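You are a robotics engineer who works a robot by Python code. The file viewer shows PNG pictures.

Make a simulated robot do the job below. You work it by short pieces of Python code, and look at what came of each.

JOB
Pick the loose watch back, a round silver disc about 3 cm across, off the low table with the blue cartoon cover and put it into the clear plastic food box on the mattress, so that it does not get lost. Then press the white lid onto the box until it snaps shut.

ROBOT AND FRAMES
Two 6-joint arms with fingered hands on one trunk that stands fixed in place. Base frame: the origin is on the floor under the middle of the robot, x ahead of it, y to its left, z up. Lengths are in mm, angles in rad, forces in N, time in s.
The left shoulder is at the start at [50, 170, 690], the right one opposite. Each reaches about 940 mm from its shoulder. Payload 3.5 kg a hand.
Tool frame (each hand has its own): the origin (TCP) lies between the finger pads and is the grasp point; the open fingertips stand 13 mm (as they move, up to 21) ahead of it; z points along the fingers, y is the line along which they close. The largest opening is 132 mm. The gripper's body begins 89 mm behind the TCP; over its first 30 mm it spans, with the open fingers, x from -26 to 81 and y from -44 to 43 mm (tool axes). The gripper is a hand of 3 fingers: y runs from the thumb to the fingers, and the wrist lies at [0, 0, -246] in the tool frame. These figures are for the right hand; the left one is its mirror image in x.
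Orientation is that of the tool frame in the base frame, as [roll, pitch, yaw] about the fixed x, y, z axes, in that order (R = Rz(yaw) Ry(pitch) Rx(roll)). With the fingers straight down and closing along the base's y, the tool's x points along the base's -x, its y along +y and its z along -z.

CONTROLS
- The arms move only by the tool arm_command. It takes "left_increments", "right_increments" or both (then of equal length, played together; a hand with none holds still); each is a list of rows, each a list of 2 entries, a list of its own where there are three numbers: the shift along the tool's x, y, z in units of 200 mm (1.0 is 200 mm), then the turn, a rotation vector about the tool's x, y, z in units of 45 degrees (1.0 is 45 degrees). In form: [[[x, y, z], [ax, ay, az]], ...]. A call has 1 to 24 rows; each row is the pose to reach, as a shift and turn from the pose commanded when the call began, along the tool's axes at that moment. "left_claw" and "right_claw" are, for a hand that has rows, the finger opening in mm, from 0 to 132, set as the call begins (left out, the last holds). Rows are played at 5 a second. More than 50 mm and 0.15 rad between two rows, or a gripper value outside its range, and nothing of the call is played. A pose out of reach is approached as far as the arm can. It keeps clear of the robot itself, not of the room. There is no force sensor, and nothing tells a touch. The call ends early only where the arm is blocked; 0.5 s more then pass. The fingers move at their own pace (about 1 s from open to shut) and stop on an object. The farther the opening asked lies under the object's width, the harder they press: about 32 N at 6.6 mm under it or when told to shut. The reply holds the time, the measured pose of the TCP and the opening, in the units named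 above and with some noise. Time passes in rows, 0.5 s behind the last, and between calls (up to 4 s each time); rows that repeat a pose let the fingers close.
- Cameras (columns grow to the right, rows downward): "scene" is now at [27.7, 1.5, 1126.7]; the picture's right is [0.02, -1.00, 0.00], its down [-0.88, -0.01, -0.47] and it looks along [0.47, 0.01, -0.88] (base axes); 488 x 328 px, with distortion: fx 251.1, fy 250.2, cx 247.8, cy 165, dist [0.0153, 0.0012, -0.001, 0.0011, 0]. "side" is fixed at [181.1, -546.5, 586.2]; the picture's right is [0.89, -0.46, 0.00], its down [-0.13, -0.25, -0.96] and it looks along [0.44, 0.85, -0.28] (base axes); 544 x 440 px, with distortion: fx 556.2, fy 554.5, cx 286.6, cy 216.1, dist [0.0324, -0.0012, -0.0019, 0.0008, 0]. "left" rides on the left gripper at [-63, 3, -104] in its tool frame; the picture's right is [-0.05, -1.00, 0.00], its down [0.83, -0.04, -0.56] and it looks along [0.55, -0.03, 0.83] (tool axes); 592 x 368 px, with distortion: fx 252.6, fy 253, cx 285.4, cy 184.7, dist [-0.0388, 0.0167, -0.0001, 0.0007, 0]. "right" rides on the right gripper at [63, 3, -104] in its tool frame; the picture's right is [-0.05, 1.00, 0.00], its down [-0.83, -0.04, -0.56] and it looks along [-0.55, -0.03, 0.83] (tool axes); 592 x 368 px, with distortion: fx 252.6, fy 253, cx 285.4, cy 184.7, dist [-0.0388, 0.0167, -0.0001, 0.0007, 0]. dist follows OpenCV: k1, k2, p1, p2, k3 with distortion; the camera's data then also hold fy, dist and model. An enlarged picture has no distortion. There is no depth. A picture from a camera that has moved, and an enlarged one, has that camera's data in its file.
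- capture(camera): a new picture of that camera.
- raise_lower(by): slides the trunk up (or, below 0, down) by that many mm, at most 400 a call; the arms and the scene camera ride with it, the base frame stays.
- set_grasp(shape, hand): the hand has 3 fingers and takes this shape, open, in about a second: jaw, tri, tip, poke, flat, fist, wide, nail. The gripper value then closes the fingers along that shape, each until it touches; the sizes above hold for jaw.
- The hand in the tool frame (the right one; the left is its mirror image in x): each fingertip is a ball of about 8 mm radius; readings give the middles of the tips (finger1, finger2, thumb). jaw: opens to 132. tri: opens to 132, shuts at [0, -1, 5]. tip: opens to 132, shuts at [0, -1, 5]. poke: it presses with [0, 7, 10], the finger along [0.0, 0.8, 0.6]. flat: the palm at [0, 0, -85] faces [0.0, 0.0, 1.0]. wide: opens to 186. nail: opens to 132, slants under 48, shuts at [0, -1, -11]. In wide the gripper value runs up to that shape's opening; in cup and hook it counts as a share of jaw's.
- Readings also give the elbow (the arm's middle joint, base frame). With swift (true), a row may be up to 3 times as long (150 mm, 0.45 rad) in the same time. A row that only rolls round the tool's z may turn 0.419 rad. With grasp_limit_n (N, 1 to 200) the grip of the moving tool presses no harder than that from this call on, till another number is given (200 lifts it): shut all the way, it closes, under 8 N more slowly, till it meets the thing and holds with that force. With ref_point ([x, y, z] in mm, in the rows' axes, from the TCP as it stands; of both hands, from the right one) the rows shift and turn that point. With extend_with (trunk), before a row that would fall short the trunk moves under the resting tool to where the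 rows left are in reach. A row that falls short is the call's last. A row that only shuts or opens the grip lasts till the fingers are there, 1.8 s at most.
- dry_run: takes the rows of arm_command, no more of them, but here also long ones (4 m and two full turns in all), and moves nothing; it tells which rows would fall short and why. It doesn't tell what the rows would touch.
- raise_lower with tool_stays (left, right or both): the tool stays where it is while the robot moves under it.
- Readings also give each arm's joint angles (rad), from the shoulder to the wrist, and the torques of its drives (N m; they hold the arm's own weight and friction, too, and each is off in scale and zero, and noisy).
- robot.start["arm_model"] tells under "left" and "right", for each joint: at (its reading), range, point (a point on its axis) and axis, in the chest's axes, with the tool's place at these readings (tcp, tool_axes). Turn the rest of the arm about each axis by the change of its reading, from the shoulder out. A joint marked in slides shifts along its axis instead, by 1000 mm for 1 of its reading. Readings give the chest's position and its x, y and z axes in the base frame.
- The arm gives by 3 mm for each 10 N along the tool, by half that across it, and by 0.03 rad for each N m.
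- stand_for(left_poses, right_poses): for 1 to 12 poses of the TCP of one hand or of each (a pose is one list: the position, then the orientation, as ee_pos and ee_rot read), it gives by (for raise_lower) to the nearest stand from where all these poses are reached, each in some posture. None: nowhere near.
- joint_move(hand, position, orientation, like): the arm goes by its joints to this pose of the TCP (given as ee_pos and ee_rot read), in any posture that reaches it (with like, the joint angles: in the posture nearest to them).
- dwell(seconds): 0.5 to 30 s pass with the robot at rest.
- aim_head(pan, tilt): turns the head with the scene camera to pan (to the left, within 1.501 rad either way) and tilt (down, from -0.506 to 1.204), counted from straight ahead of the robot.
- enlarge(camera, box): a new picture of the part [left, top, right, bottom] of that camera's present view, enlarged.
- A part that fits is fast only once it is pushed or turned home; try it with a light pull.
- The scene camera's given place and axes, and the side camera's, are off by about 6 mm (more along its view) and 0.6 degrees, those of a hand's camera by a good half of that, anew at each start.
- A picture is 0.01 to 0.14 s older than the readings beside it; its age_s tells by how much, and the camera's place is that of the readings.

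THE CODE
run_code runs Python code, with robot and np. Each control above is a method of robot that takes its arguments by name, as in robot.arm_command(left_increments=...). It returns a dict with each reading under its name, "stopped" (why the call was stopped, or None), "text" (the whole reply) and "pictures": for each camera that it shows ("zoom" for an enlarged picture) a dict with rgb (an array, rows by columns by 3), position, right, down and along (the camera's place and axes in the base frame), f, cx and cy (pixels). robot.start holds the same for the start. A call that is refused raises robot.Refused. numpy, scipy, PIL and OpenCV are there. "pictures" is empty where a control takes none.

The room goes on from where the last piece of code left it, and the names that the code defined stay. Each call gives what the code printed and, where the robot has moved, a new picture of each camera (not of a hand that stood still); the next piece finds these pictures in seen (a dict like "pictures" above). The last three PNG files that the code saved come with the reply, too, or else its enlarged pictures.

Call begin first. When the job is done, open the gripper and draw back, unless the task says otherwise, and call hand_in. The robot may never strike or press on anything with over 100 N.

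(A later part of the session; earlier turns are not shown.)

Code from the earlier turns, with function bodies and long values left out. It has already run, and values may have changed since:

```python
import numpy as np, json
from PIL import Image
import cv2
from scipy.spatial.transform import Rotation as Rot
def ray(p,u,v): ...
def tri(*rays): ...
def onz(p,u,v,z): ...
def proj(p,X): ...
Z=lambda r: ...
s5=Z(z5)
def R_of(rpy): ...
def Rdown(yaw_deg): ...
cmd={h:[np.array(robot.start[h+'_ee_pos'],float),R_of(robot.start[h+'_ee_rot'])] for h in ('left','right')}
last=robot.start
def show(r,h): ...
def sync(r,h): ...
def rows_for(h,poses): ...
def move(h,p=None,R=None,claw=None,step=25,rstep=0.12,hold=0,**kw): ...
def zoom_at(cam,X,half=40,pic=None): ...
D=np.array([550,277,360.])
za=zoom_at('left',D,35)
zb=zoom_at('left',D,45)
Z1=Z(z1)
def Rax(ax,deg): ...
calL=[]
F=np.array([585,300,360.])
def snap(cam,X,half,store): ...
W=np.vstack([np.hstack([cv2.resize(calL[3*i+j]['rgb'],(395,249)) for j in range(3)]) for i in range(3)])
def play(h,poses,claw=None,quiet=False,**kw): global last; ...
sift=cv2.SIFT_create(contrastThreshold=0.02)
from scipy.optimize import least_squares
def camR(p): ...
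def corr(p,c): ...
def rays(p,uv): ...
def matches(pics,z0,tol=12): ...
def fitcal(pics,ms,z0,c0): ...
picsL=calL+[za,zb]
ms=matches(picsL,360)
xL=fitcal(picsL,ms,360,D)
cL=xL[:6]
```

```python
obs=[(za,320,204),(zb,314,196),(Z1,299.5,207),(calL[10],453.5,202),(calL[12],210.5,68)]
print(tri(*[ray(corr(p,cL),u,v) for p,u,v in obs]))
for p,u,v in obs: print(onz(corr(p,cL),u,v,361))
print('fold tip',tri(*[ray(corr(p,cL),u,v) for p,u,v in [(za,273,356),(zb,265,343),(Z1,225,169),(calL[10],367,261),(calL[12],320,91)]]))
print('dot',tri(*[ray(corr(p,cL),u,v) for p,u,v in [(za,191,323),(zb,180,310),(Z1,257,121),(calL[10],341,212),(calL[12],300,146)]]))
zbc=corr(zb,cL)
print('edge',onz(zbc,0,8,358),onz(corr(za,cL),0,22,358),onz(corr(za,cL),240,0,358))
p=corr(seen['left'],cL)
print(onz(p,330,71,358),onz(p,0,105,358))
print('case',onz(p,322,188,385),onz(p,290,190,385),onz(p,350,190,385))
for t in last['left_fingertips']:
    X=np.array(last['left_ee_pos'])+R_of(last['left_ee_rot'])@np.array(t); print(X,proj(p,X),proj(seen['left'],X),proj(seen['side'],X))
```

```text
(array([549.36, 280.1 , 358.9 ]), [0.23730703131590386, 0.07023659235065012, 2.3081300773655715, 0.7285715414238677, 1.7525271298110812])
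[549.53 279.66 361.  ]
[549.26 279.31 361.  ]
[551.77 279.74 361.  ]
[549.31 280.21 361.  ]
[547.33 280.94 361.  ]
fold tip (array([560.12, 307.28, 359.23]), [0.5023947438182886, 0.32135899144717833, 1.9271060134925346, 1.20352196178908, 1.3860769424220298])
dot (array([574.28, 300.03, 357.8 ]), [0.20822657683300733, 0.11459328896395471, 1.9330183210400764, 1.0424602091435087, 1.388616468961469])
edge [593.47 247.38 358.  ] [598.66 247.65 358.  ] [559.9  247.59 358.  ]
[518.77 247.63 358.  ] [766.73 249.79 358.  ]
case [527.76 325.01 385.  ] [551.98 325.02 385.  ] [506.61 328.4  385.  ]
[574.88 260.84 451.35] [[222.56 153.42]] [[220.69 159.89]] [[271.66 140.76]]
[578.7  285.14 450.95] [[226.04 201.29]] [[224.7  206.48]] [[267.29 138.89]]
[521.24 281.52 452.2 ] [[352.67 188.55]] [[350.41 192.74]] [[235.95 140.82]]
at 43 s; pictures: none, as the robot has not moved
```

```python
def servo(h,p,R,n=2,tol=0.6,**kw):
    # closed-loop trim on the measured pose (free air only)
    p=np.array(p,float)
    for i in range(n):
        r=robot.dwell(seconds=0.5)
        pm=np.array(r[h+'_ee_pos']);Rm=R_of(r[h+'_ee_rot'])
        e=p-pm; er=Rot.from_matrix(R@Rm.T).as_rotvec()
        if np.linalg.norm(e)<tol and np.linalg.norm(er)<0.004: break
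        cmd[h]=[pm,Rm]
        r=play(h,[(p,R)]*2,quiet=True,**kw)
    cmd[h]=[p,R]; show(r,h); return r
Rg=Rdown(-90)
move('left',[549.4,279.8,400],Rg,claw=41)
servo('left',[549.4,279.8,400],Rg)
move('left',[549.4,279.8,367],Rg,step=10,hold=1)
r=servo('left',[549.4,279.8,367],Rg)
D=np.array([549.4,279.8,360])
ze=zoom_at('left',D,55); zf=zoom_at('side',D+[0,0,10],28)
print(r['left_fingertips'],r['left_joint torques'])
```

```text
left t 43.9 pos [550.4, 280.7, 400.7] rot [-3.136, 0.006, 1.574] w 40.9 stopped None
left t 46.0 pos [550.2, 280.6, 397.9] rot [3.139, -0.003, 1.573] w 40.9 stopped None
left t 47.2 pos [548.3, 280.7, 366.4] rot [3.139, -0.003, 1.573] w 40.9 stopped None
left t 49.4 pos [551.9, 278.5, 367.1] rot [-3.136, 0.004, 1.561] w 40.9 stopped None
[[-12.2, 27.4, -11.4], [12.4, 27.8, -11.1], [0.8, -28.6, -12.1]] [0.79, 15.05, 0.46, -2.56, 0.04, -0.01, -0.01]
at 49 s; pictures: scene, left, side, 087_zoom.png, 089_zoom.png
```

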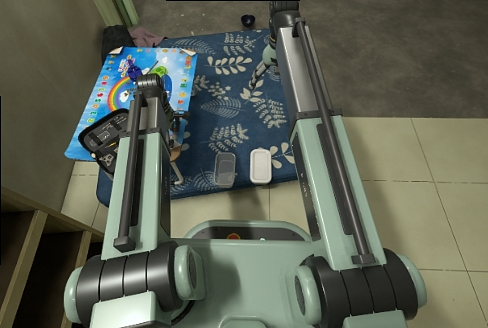

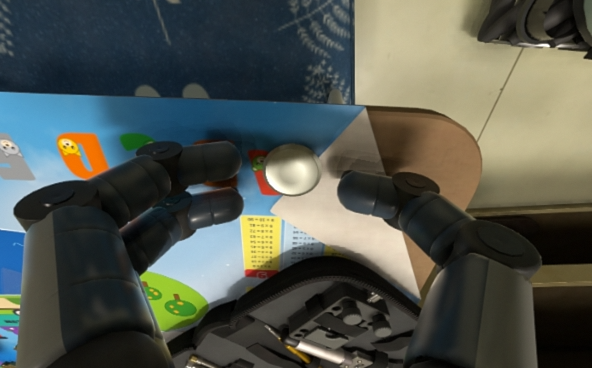

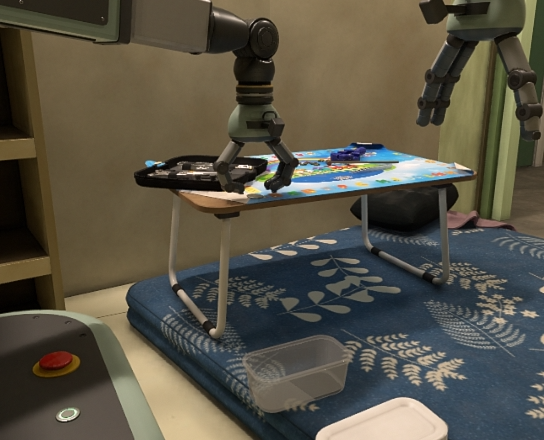

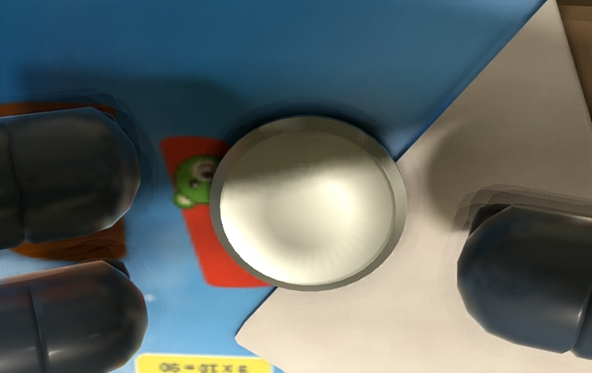

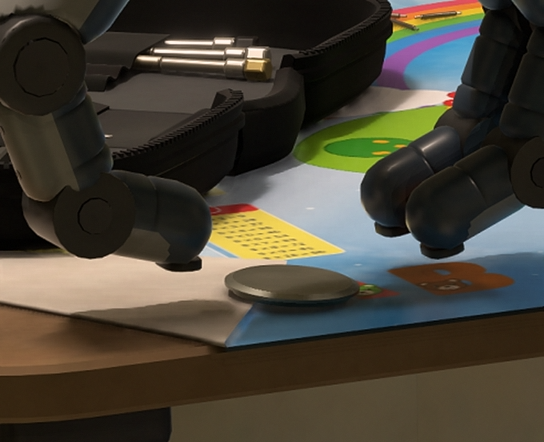

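```python
from PIL import ImageDraw
def tips(r,h):
    return [np.array(r[h+'_ee_pos'])+R_of(r[h+'_ee_rot'])@np.array(t) for t in r[h+'_fingertips']]
def sphere_outline(p,X,rad):
    d=X-np.array(p['position']);L=np.linalg.norm(d);d/=L
    a=np.cross(d,[0.3,0.5,0.2]);a/=np.linalg.norm(a);b=np.cross(d,a)
    t=np.linspace(0,2*np.pi,40)
    return proj(p,X+rad*(np.outer(np.cos(t),a)+np.outer(np.sin(t),b)))
def draw(p,curves,s=2,name=None):
    im=Image.fromarray(p['rgb']).resize((p['rgb'].shape[1]*s,p['rgb'].shape[0]*s),Image.BICUBIC);d=ImageDraw.Draw(im)
    for uv,c in curves:
        d.line([tuple((q+0.5)*s-0.5) for q in uv],fill=c,width=1)
    if name: im.save(name)
    return im
t=np.linspace(0,2*np.pi,60)
circ=D+[0,0,1]+14.75*np.c_[np.cos(t),np.sin(t),0*t]
cv=[]
for X in tips(r,'left'):
    cv+= [(sphere_outline(ze,X,8),'red'),(sphere_outline(corr(ze,cL),X,8),'lime')]
cv+=[(proj(ze,circ),'red'),(proj(corr(ze,cL),circ),'lime')]
draw(ze,cv,2,'a.png')
cv=[(sphere_outline(zf,X,8),'red') for X in tips(r,'left')]+[(proj(zf,circ),'red')]
draw(zf,cv,2,'b.png')
print(tips(r,'left'))
```

```text
[array([579.24, 266.08, 378.4 ]), array([579.88, 290.67, 377.99]), array([523.38, 279.63, 379.36])]
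at 49 s; pictures: a.png, b.png
```

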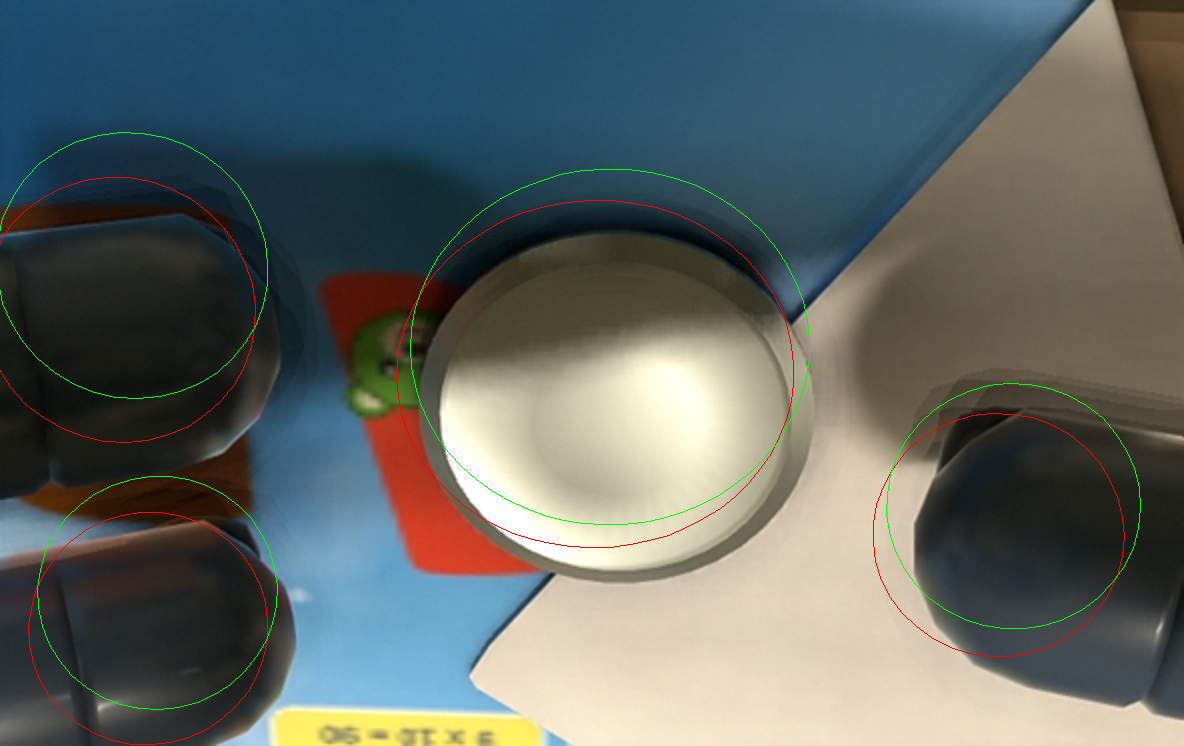

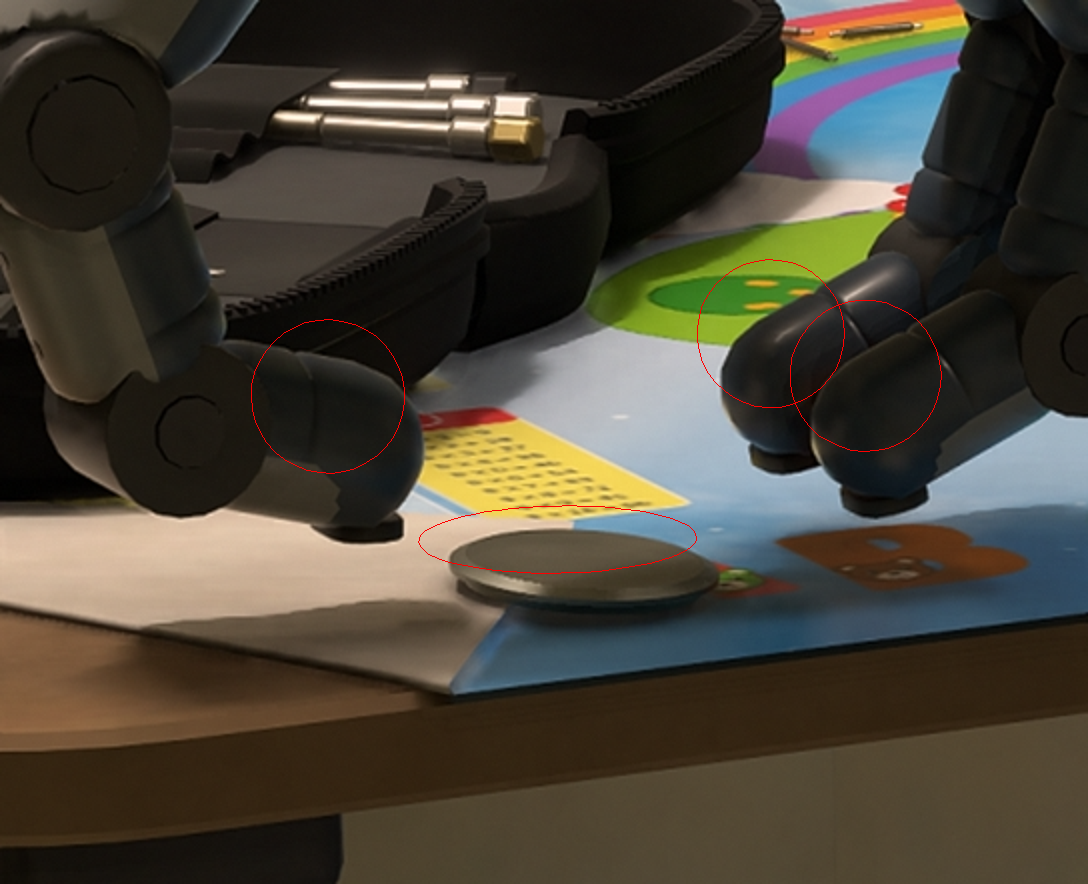

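```python
def nudge(h,d,R=None,n=1,hold=1,claw=None,**kw):
    p0,R0=cmd[h]; d=np.array(d,float)
    R1=R0 if R is None else R@R0
    r=play(h,[(p0+d*i/n,R1) for i in range(1,n+1)]+[(p0+d,R1)]*hold,claw,quiet=True,**kw)
    print('cmd',cmd[h][0],'pos',r[h+'_ee_pos'],'rot',r[h+'_ee_rot'],'w',r[h+'_grip_width'],'tq',r[h+'_joint torques'],r['stopped'])
    return r
r=nudge('left',[-1.5,1.2,-2])
for i in range(3):
    r=nudge('left',[0,0,-1.5])
    print(r['left_fingertips'])
ze=zoom_at('left',D,55); zf=zoom_at('side',D+[0,0,10],28)
```

```text
cmd [547.9 281.  365. ] pos [549.8, 279.4, 364.6] rot [-3.136, 0.004, 1.561] w 40.9 tq [0.59, 15.09, 0.94, -2.91, -0.02, 0.11, -0.04] None
cmd [547.9 281.  363.5] pos [550.9, 281.2, 362.3] rot [-3.136, 0.004, 1.561] w 40.9 tq [-0.09, 14.88, 0.53, -2.79, -0.1, 0.04, 0.07] None
[[-12.2, 27.4, -11.4], [12.4, 27.8, -11.1], [0.8, -28.6, -12.1]]
cmd [547.9 281.  362. ] pos [549.0, 280.8, 362.4] rot [-3.136, 0.004, 1.561] w 40.9 tq [0.64, 15.09, 0.54, -3.18, 0.0, 0.18, -0.02] None
[[-12.2, 27.4, -11.4], [12.4, 27.8, -11.1], [0.8, -28.6, -12.1]]
cmd [547.9 281.  360.5] pos [549.6, 281.2, 359.8] rot [-3.136, 0.004, 1.561] w 40.9 tq [0.39, 15.09, 0.64, -2.95, -0.06, 0.08, -0.02] None
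[[-12.2, 27.4, -11.4], [12.4, 27.8, -11.1], [0.8, -28.6, -12.1]]
at 52 s; pictures: scene, left, side, 096_zoom.png, 098_zoom.png
```

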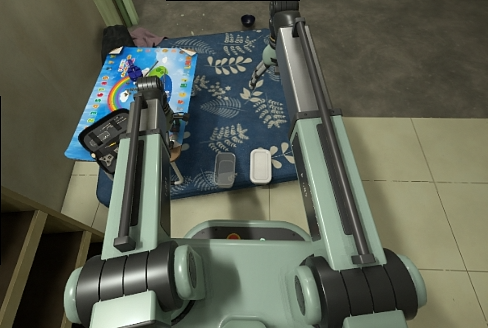

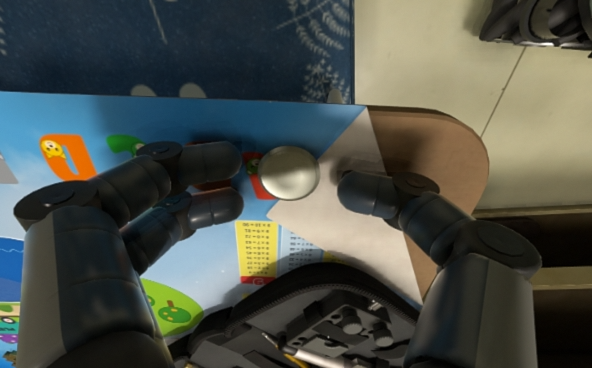

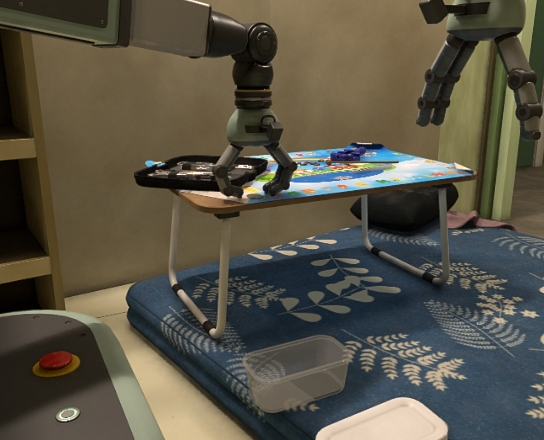

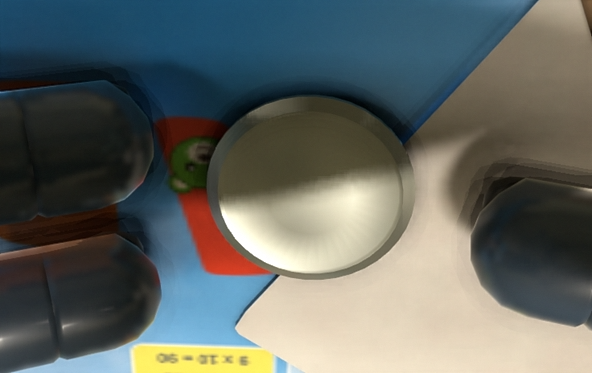

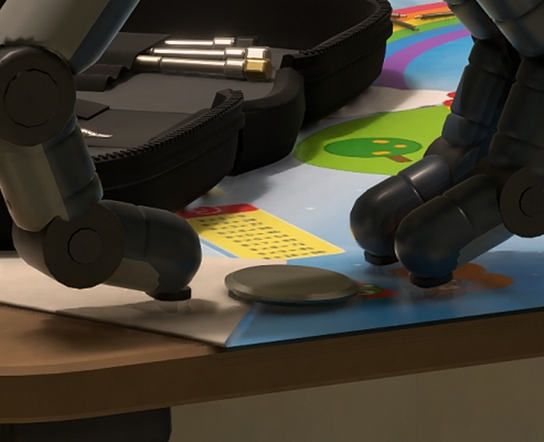

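```python
for i in range(4):
    r=nudge('left',[0,0,-1.0])
    print(r['left_fingertips'])
    if r['left_joint torques'][1]<13.3: break
ze=zoom_at('left',D,55); zf=zoom_at('side',D+[0,0,10],28)
```

```text
cmd [547.9 281.  359.5] pos [549.5, 280.9, 359.2] rot [-3.136, 0.004, 1.561] w 40.9 tq [0.64, 14.91, 0.63, -2.89, -0.02, 0.07, 0.01] None
[[-12.2, 27.4, -11.4], [12.4, 27.8, -11.1], [0.8, -28.6, -12.1]]
cmd [547.9 281.  358.5] pos [549.6, 280.9, 357.9] rot [-3.136, 0.004, 1.561] w 40.9 tq [-0.15, 14.51, 0.55, -3.17, -0.04, 0.08, 0.07] None
[[-12.2, 27.4, -11.4], [12.4, 27.8, -11.1], [0.8, -28.6, -12.1]]
cmd [547.9 281.  357.5] pos [549.5, 280.8, 357.8] rot [-3.134, 0.006, 1.564] w 41.3 tq [0.32, 14.72, 0.32, -2.22, -0.1, 0.14, 0.06] None
[[-12.2, 27.4, -11.4], [12.4, 27.8, -11.1], [0.1, -28.5, -11.5]]
cmd [547.9 281.  356.5] pos [549.5, 280.8, 357.7] rot [-3.132, 0.006, 1.564] w 41.4 tq [0.09, 12.69, 0.74, -1.99, -0.07, 0.25, 0.0] None
[[-12.2, 27.4, -11.4], [12.4, 27.8, -11.1], [0.1, -28.5, -11.5]]
at 54 s; pictures: scene, side, 105_zoom.png, 107_zoom.png
```

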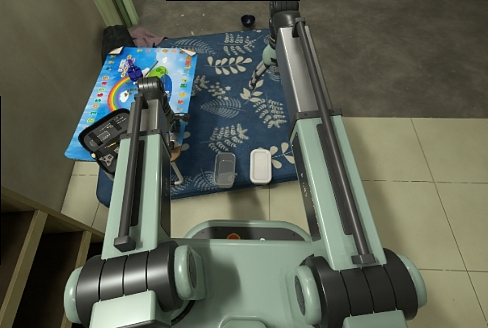

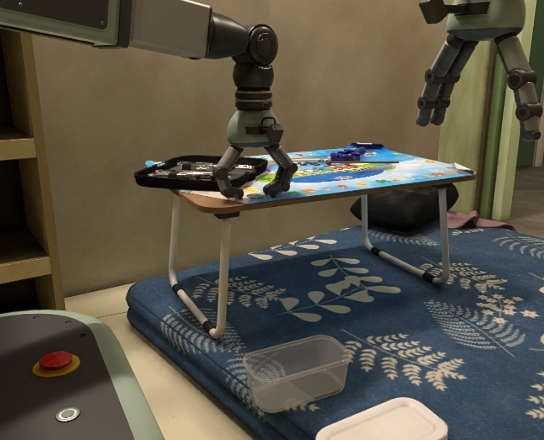

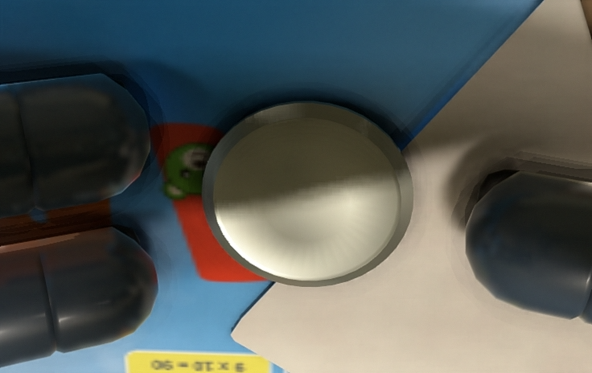

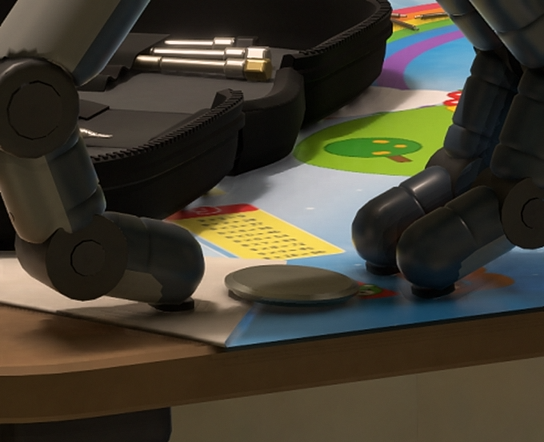

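```python
r=nudge('left',[0,0,0],hold=9,claw=0,grasp_limit_n=5)
print(r['left_fingertips'])
ze=zoom_at('left',D,55); zf=zoom_at('side',D+[0,0,10],28)
```

```text
cmd [547.9 281.  356.5] pos [549.1, 280.9, 357.7] rot [-3.134, 0.006, 1.564] w 16.0 tq [-0.03, 12.13, 0.75, -1.79, -0.01, 0.26, 0.03] None
[[-12.1, 12.9, -11.7], [11.4, 13.0, -11.2], [0.1, -23.3, -13.5]]
at 56 s; pictures: scene, left, side, 111_zoom.png, 113_zoom.png
```

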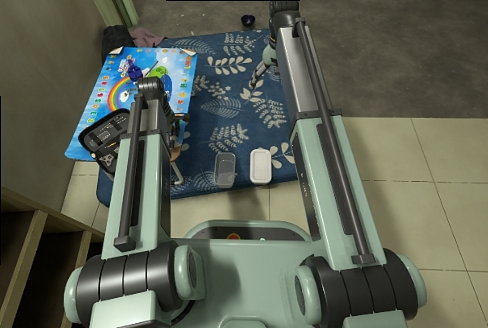

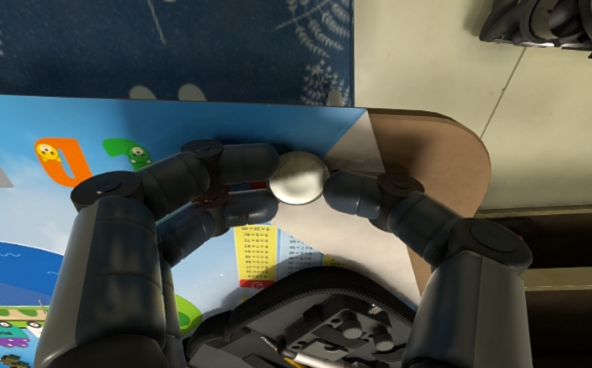

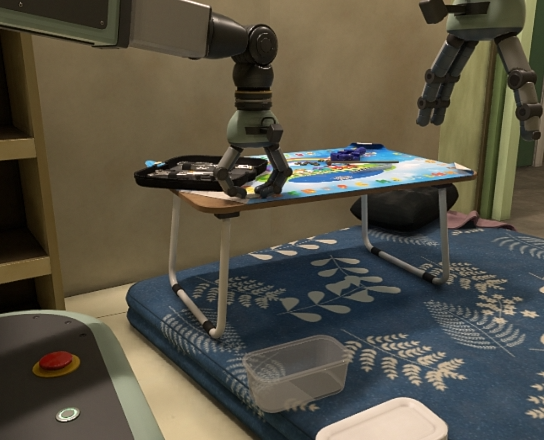

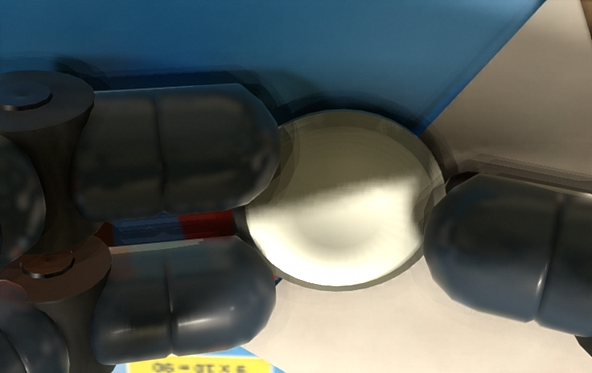

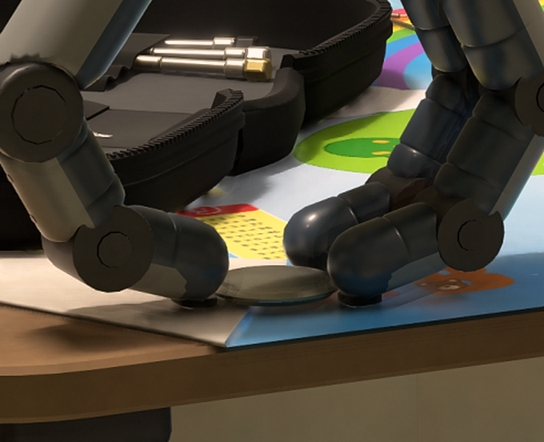

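```python
r=nudge('left',[0,0,0],hold=2)
print(r['left_fingertips'])
r=nudge('left',[0,0,16],n=3,hold=2)
print(r['left_fingertips'])
ze=zoom_at('left',D+[0,0,15],55); zf=zoom_at('side',D+[0,0,15],28)
```

```text
cmd [547.9 281.  356.5] pos [549.2, 280.9, 357.8] rot [-3.132, 0.006, 1.564] w 16.0 tq [0.26, 11.73, 0.62, -1.58, 0.02, 0.35, 0.0] None
[[-12.1, 12.9, -11.7], [11.4, 11.5, -11.3], [0.1, -23.3, -13.5]]
cmd [547.9 281.  372.5] pos [550.3, 279.0, 371.9] rot [-3.137, 0.005, 1.563] w 14.2 tq [-0.1, 16.07, 0.74, -3.0, -0.08, -0.03, 0.05] None
[[-12.5, 11.8, -11.1], [11.4, 11.5, -11.3], [-0.7, -22.6, -12.4]]
at 58 s; pictures: scene, left, side, 118_zoom.png, 120_zoom.png
```

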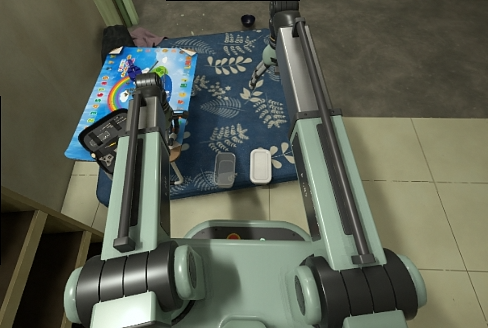

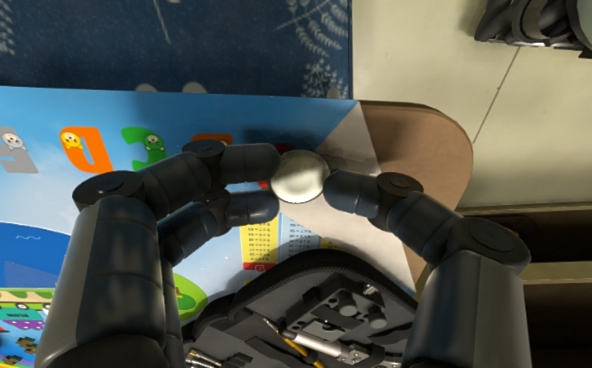

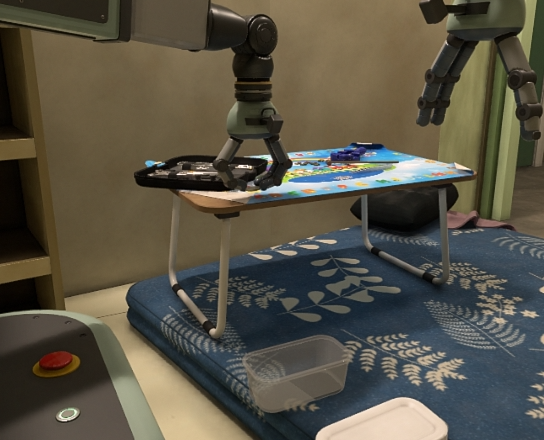

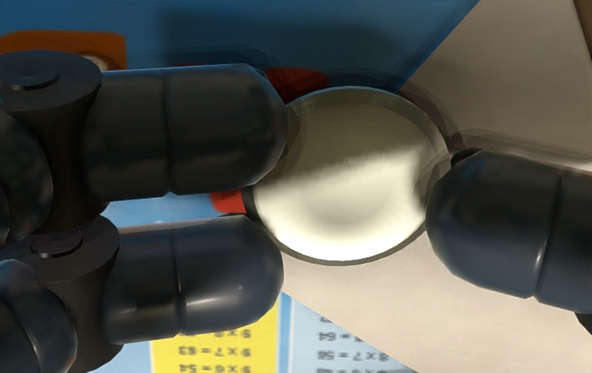

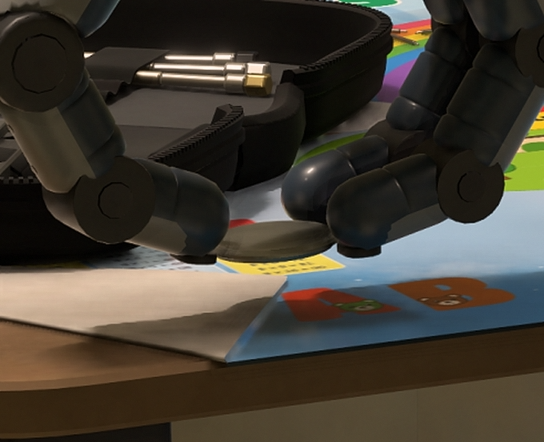

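```python
r=nudge('left',[0,0,20],n=3,hold=0)
r=move('left',[540,112,392],step=12)
r=move('left',[540,112,280],step=12,hold=1)
print(r['left_fingertips'],r['left_joint angles'])
B=np.array([540,111,141.])
zl1=zoom_at('left',B-[0,0,15],80); zs1=zoom_at('side',B-[0,0,15],55); zc1=zoom_at('scene',B-[0,0,15],28)
```

```text
cmd [547.9 281.  392.5] pos [550.9, 282.2, 391.9] rot [-3.137, 0.005, 1.563] w 14.2 tq [0.29, 16.18, 0.35, -2.04, -0.05, -0.1, -0.02] None
left t 62.4 pos [541.8, 110.9, 391.8] rot [-3.137, 0.003, 1.563] w 13.5 stopped None
left t 64.9 pos [540.7, 111.8, 280.3] rot [-3.137, 0.005, 1.563] w 13.5 stopped None
[[-12.3, 12.4, -8.7], [12.2, 12.8, -9.3], [-0.7, -22.6, -12.4]] [-0.117, 1.253, 0.0, 0.101, 0.005, -1.258, 0.108]
at 65 s; pictures: scene, left, side, 126_zoom.png, 128_zoom.png, 130_zoom.png
```

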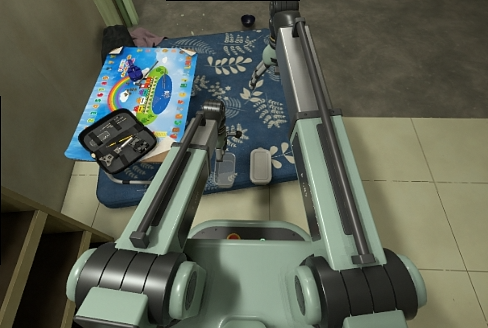

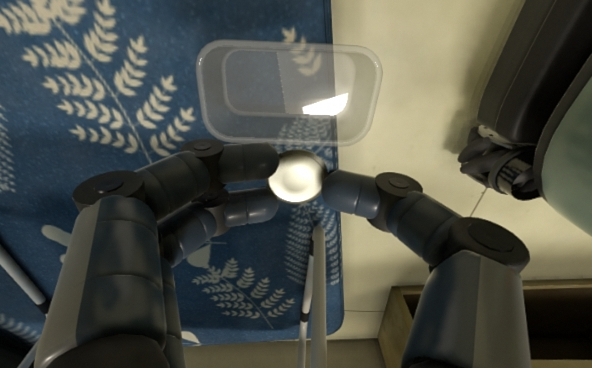

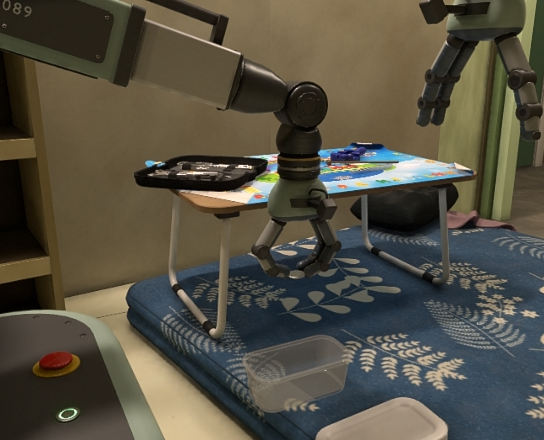

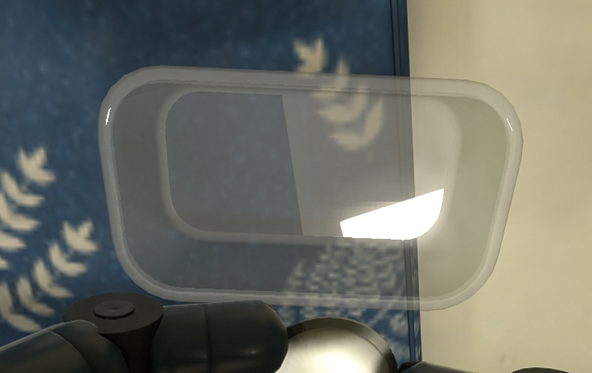

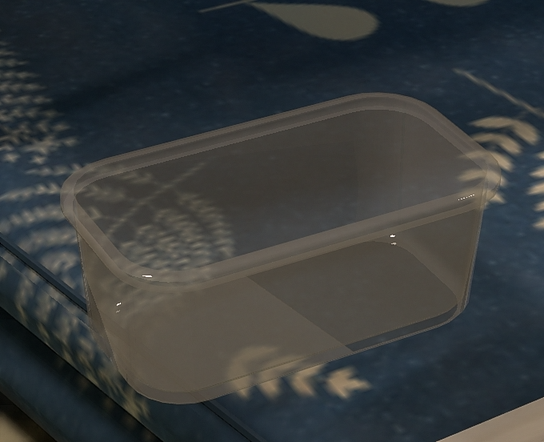

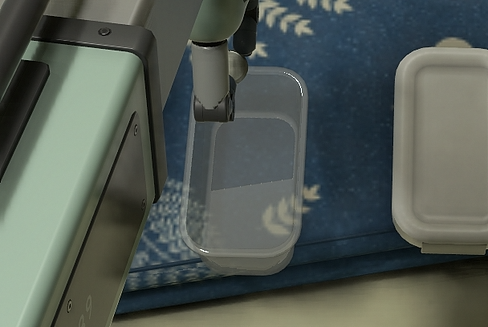

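```python
r=move('left',[540,112,200],step=12,hold=1)
print(r['left_fingertips'])
rA=r
zsA=zoom_at('side',np.array([540,112,225.]),40); zlA=zoom_at('left',B-[0,0,10],110); zsB=zoom_at('side',B+[0,0,30],75)
cv=[(sphere_outline(zsA,X,8),'red') for X in tips(r,'left')]
draw(zsA,cv,2,'a.png')
def rrect(cx,cy,z,yaw,L,W,rc,n=12):
    pts=[]
    for k,(sx,sy) in enumerate([(1,1),(-1,1),(-1,-1),(1,-1)]):
        a=np.linspace(k*np.pi/2,(k+1)*np.pi/2,n)
        pts.append(np.c_[sx*(L/2-rc)+rc*np.cos(a),sy*(W/2-rc)+rc*np.sin(a)])
    P=np.vstack(pts+[pts[0][:1]]);c,s=np.cos(np.radians(yaw)),np.sin(np.radians(yaw))
    return np.c_[cx+c*P[:,0]-s*P[:,1],cy+s*P[:,0]+c*P[:,1],np.full(len(P),z)]
for z in (135,140,145,150):
    print(z,[onz(corr(zl1,cL),u,v,z)[:2] for u,v in [(98,135),(523,145),(160,66),(470,80),(190,301),(430,309)]])
draw(zlA,[],2,'b.png');draw(zsB,[],2,'c.png')
```

```text
left t 66.8 pos [541.3, 109.6, 200.0] rot [-3.137, 0.005, 1.563] w 13.5 stopped None
[[-12.3, 12.4, -8.7], [12.2, 12.8, -9.3], [-0.7, -22.6, -12.4]]
135 [array([625.03,  91.53]), array([453.29,  86.91]), array([597.88,  66.11]), array([479.4 ,  65.11]), array([592.09, 161.72]), array([478.74, 159.99])]
140 [array([623.37,  90.76]), array([455.07,  86.23]), array([596.76,  65.85]), array([480.65,  64.87]), array([591.09, 159.55]), array([480.01, 157.85])]
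145 [array([621.71,  89.99]), array([456.85,  85.56]), array([595.65,  65.59]), array([481.91,  64.63]), array([590.09, 157.37]), array([481.29, 155.7 ])]
150 [array([620.05,  89.22]), array([458.63,  84.88]), array([594.53,  65.33]), array([483.17,  64.39]), array([589.09, 155.19]), array([482.56, 153.56])]
at 67 s; pictures: scene, left, side, a.png, b.png, c.png
```

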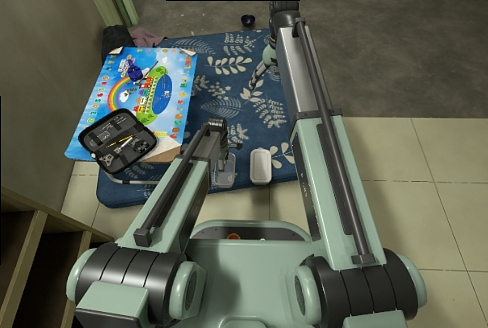

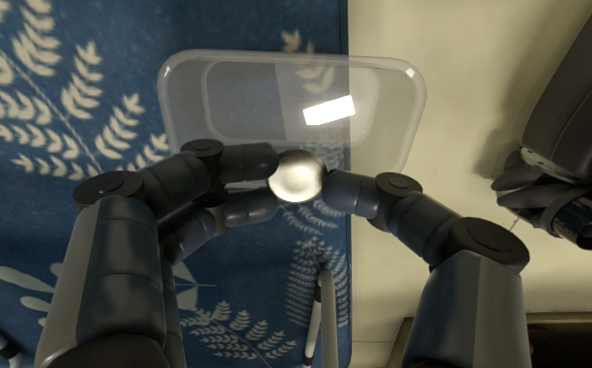

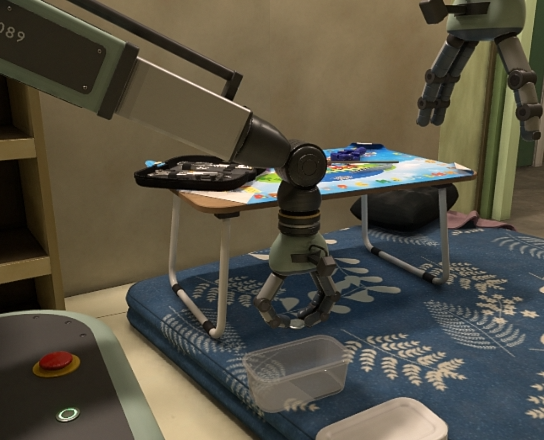

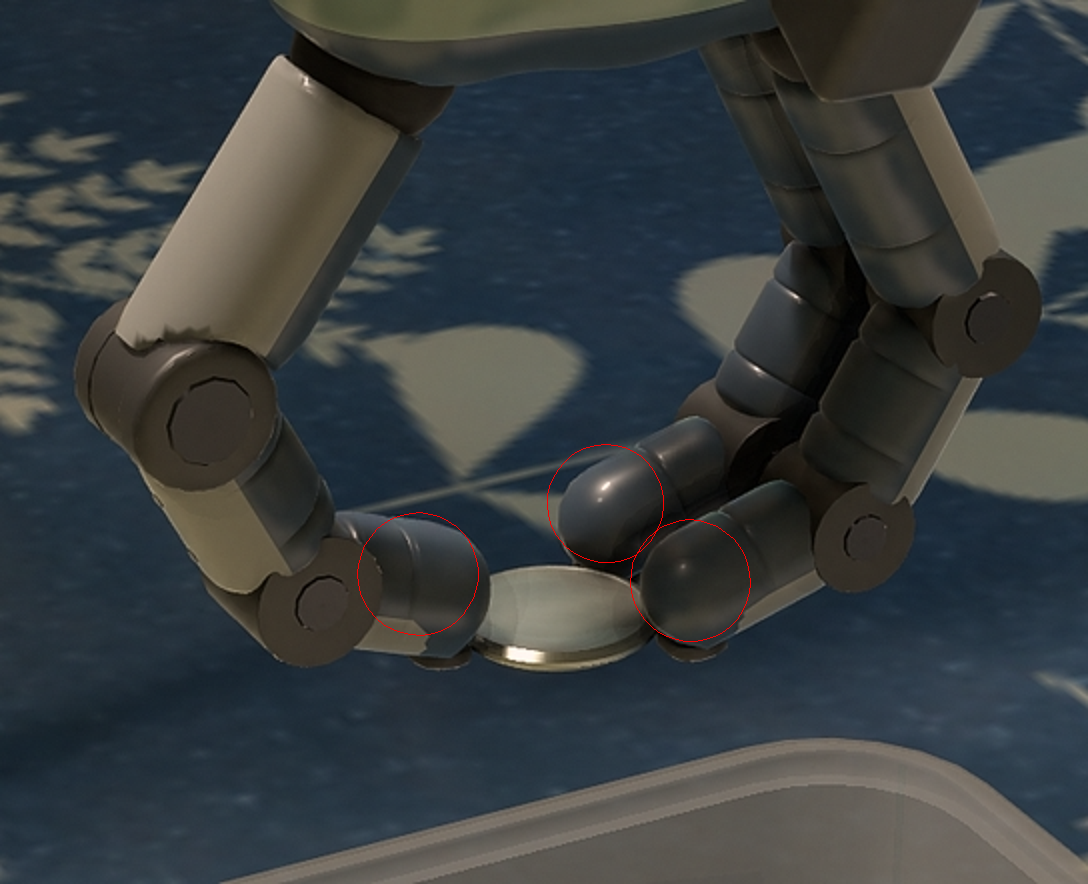

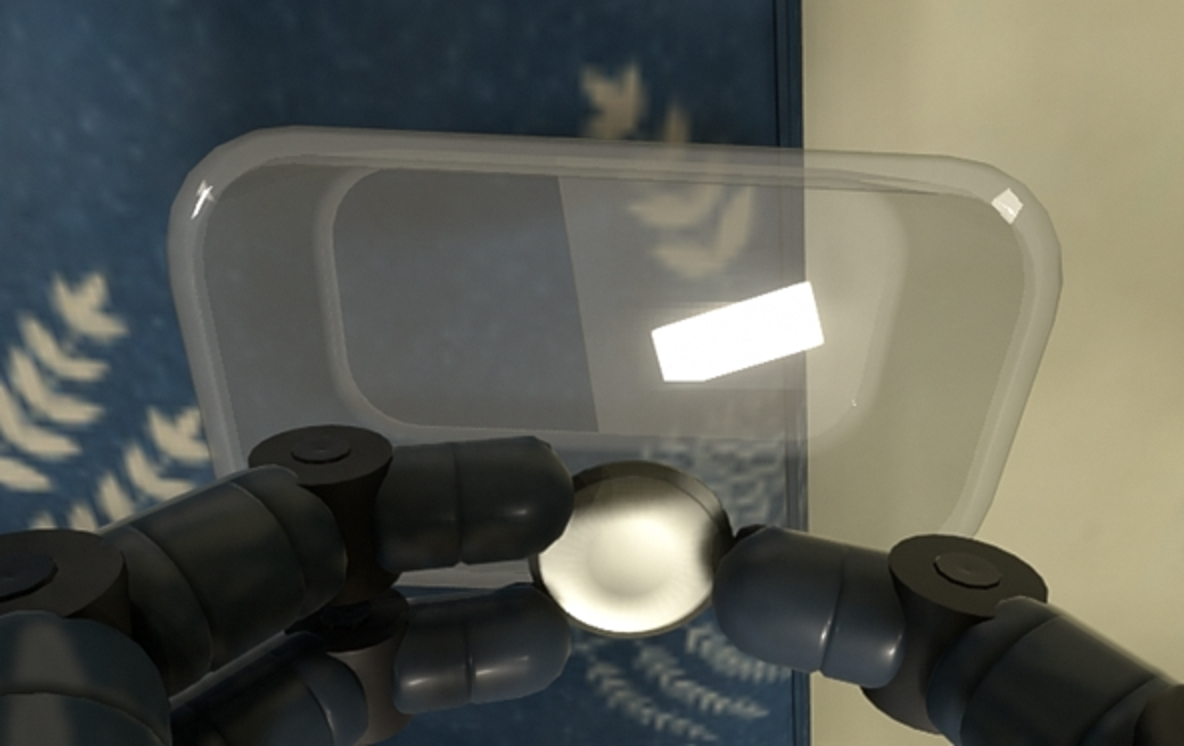

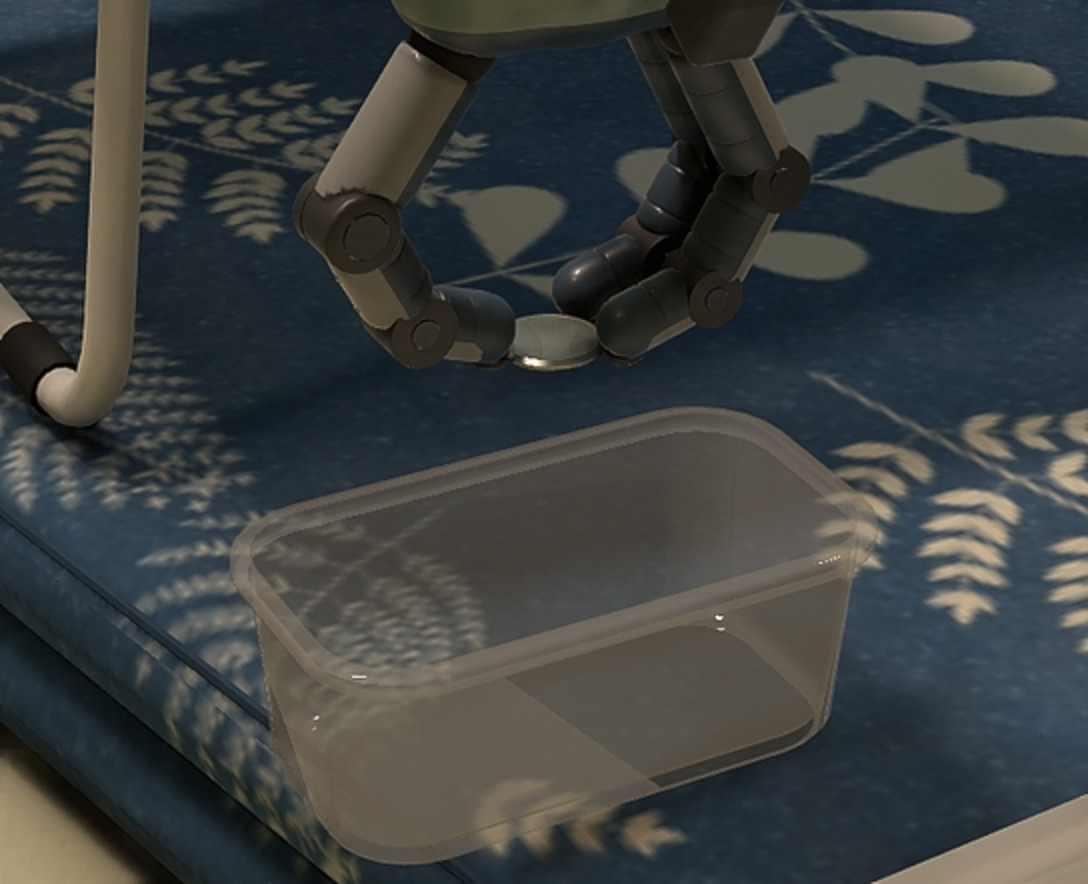

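```python
def fitcal2(pics,ms,z0,c0,tipoff,w=3.0):
    N=len(pics)
    def res(x):
        P=[]
        for k,p in enumerate(pics):
            P.append(corr(p,x[:6]+np.r_[x[9+3*k:12+3*k],0,0,0]))
        rr=[]
        n=np.array([x[7]*1e-3,x[8]*1e-3,1]); d0=x[6]+n[:2]@c0[:2]
        for i,j,A,B in ms:
            o,d=rays(P[i],A);PA=o+d*((d0-o@n)/(d@n))[:,None];o,d=rays(P[j],B);PB=o+d*((d0-o@n)/(d@n))[:,None]
            rr.append(((PA-PB)[:,:2]/np.sqrt(len(A))/0.3).ravel())
        rr.append(x[:3]/3.5);rr.append(x[3:6]/6);rr.append(x[7:9]/5);rr.append(x[9:]/0.8)
        rr.append(np.array([x[0]+x[4]*0.112+tipoff[0],x[1]-x[3]*0.112+tipoff[1]])*w)
        return np.concatenate(rr)
    s=least_squares(res,np.r_[np.zeros(6),z0,0,0,np.zeros(3*N)])
    print('sd',np.sqrt(np.diag(np.linalg.inv(s.jac.T@s.jac)))[:9]); print(s.x[9:].reshape(-1,3).T)
    return s.x[:9]
ms2=[(i,j,A[:12],Bq[:12]) for i,j,A,Bq in ms]
x2=fitcal2(picsL,ms2,359,D,(2.0,1.0),2.0);print(x2)
cL2=x2[:6]
def seg_dist(P,poly):
    a=poly[:-1];b=poly[1:];ab=b-a;L=(ab**2).sum(1)+1e-9
    tt=np.clip(((P[:,None]-a)*ab).sum(2)/L,0,1);q=a+tt[...,None]*ab
    dd=np.linalg.norm(P[:,None]-q,axis=2);k=dd.argmin(1);i=np.arange(len(P))
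    v=P-q[i,k];sg=np.sign(ab[k,0]*v[:,1]-ab[k,1]*v[:,0])
    return dd[i,k]*sg
def fit_rr(obs,x0,fix={}):
    free=[i for i in range(7) if i not in fix]
    def full(y):
        x=np.array(x0,float);x[free]=y
        for k,v in fix.items():x[k]=v
        return x
    def res(y):
        x=full(y);poly=rrect(*x);rr=[]
        for p,pts,w in obs:
            sc=np.linalg.norm(np.array(p['position'])-x[:3])/p['f']
            rr.append(seg_dist(np.array(pts,float),proj(p,poly))*sc*w)
        return np.concatenate(rr)
    s=least_squares(res,np.array(x0,float)[free],diff_step=None,x_scale=1.0)
    print('fit',full(s.x),'rms',np.sqrt(np.mean(s.fun**2)));return full(s.x)
pA=np.array([(168,240),(175,195),(205,155),(250,132),(300,126),(600,140),(920,155),(980,166),(1030,195),(1058,240),(1060,280),(1020,410),(985,520),(190,365),(215,470)])/2
p1=np.array([(98,135),(101,103),(115,80),(140,68),(160,66),(310,73),(470,80),(497,89),(516,110),(523,140),(510,205),(497,265),(478,293),(450,306),(430,309),(300,305),(190,301),(135,278),(117,250),(107,195)])
pS=np.array([(260,518),(450,465),(650,410),(700,407),(750,419),(810,460),(868,505),(879,528),(231,565)])/2
p5=np.array([(370,261),(510,264),(560,285),(588,330),(582,500),(572,690),(545,735),(490,755),(330,752),(280,730),(258,680),(272,500),(288,325),(315,283)])/3
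cS=np.array([-1.3,-0.8,0,0,0,0.])
x0=[540,112,140,0,168,94,28]
for c in (cL,cL2,np.zeros(6)):
    fit_rr([(corr(zlA,c),pA,1),(corr(zl1,c),p1,1)],x0)
    xb=fit_rr([(corr(zlA,c),pA,1),(corr(zl1,c),p1,1),(corr(zsB,cS),pS,1)],x0)
fit_rr([(s5,p5,1)],x0,{2:140})
```

```text
sd [0.57 0.58 1.37 2.83 3.25 4.18 1.46 2.77 3.14]
[[ 0.59 -0.72 -0.16 -0.38 -0.12  0.42  0.36 -0.34 -0.2  -0.17  0.02  0.49
  -0.24  0.1   0.64]
 [ 0.89 -0.04 -1.15  0.22  0.73 -0.25  0.57 -0.41  0.07  0.06 -1.23 -0.52
   1.53 -0.11  0.86]
 [ 0.77 -0.56 -0.4  -0.22  0.07  0.02  0.1   0.55  0.06 -0.63  0.07 -0.04
  -0.09 -0.07  0.45]]
[ -1.24  -0.45   1.25   0.54  -5.56  -6.71 356.13  -0.22   0.27]
fit [538.97 109.5  150.08   0.34 161.88  89.38  25.23] rms 0.4013851190133089
fit [538.98 110.01 146.87   0.34 163.98  90.04  25.19] rms 0.7488406436730681
fit [538.9  109.39 148.71   0.21 161.38  90.21  25.44] rms 0.6982598821347323
fit [538.95 109.63 146.91   0.24 162.48  90.48  25.33] rms 0.7907011586592531
fit [535.93 109.04 150.2   -0.07 161.33  90.15  25.34] rms 0.8568183068505885
fit [536.2  108.99 148.64  -0.02 162.05  89.72  24.46] rms 1.2258169510527936
fit [540.4  111.53 140.     0.34 162.89  91.    25.83] rms 0.3293688993140704
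at 67 s; pictures: none, as the robot has not moved
```

```python
def onplane(p,u,v,ax,val):
    o,d=ray(p,u,v); return o+d*(val-o[ax])/d[ax]
q=corr(zsA,cS); T=np.array(rA['left_ee_pos'])
for nm,u,v,y in [('thumb PIP',210,418,97),('finger PIP',990,318,86),('thumb DIP',322,603,98),('finger DIP',865,537,87)]:
    print(nm,onplane(q,u/2,v/2,1,y)-T)
pbA=np.array([(332,240),(345,195),(385,171),(338,330),(345,380),(370,412),(400,424),(600,432)])/2
pb1=np.array([(166,125),(172,102),(190,92),(170,175),(175,205),(188,225),(205,231),(300,236),(400,239),(425,233),(440,215),(280,95)])
pbS=np.array([(700,625),(740,636),(790,685),(813,715),(805,728),(655,775)])/2
xf=fit_rr([(corr(zlA,cL2),pbA,1),(corr(zl1,cL2),pb1,1),(corr(zsB,cS),pbS,1)],[539,110,85,0,130,65,18],{0:539})
pbo=np.array([(345,848),(400,864),(440,860),(660,792),(800,748),(822,728)])/2
print([onplane(corr(zsB,cS),u,v,1,74) for u,v in pbo])
print('mattress edge',[onz(corr(zlA,cL2),u/2,v/2,z) for u,v,z in [(803,20,70),(803,20,40),(777,20,80)]])
print(tri(ray(corr(zsB,cS),812/2,375/2),ray(s5,50/3,116/3)))
```

```text
thumb PIP [-59.83 -12.6   49.31]
finger PIP [ 50.07 -23.6   44.36]
thumb DIP [-43.67 -11.6   19.14]
finger DIP [ 31.83 -22.6   15.98]
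fit [539.   110.36  89.03  -0.19 136.32  63.5   16.13] rms 0.9016218875459252
[array([463.26,  74.  , 101.47]), array([477.92,  74.  ,  92.11]), array([488.82,  74.  ,  89.62]), array([551.37,  74.  ,  88.91]), array([593.49,  74.  ,  88.65]), array([600.14,  74.  ,  92.56])]
mattress edge [array([497.05,  44.1 ,  70.  ]), array([490.81,  43.53,  40.  ]), array([504.93,  44.57,  80.  ])]
(array([710.24, 249.8 ,  84.79]), [0.794144616151974, 0.7941446161519957])
at 67 s; pictures: none, as the robot has not moved
```

```python
r=nudge('left',[2.0,0.5,-40],n=5,hold=1)
r=nudge('left',[0,0,-35],n=5,hold=1)
zsA=zoom_at('side',np.array([540,110,135.]),60); zlA2=robot.capture(camera='left')['pictures']['left']
zc1=zoom_at('scene',B,28)
```

```text
cmd [542.  112.5 160. ] pos [542.6, 112.1, 160.5] rot [-3.137, 0.005, 1.563] w 13.5 tq [0.25, 14.32, 0.99, -9.91, -0.07, 0.15, -0.02] None
cmd [542.  112.5 125. ] pos [543.5, 112.5, 126.4] rot [-3.134, 0.006, 1.563] w 13.8 tq [0.23, 14.45, 0.84, -10.07, -0.02, 0.12, 0.0] None
at 70 s; pictures: scene, left, side, 143_zoom.png, 146_zoom.png
```

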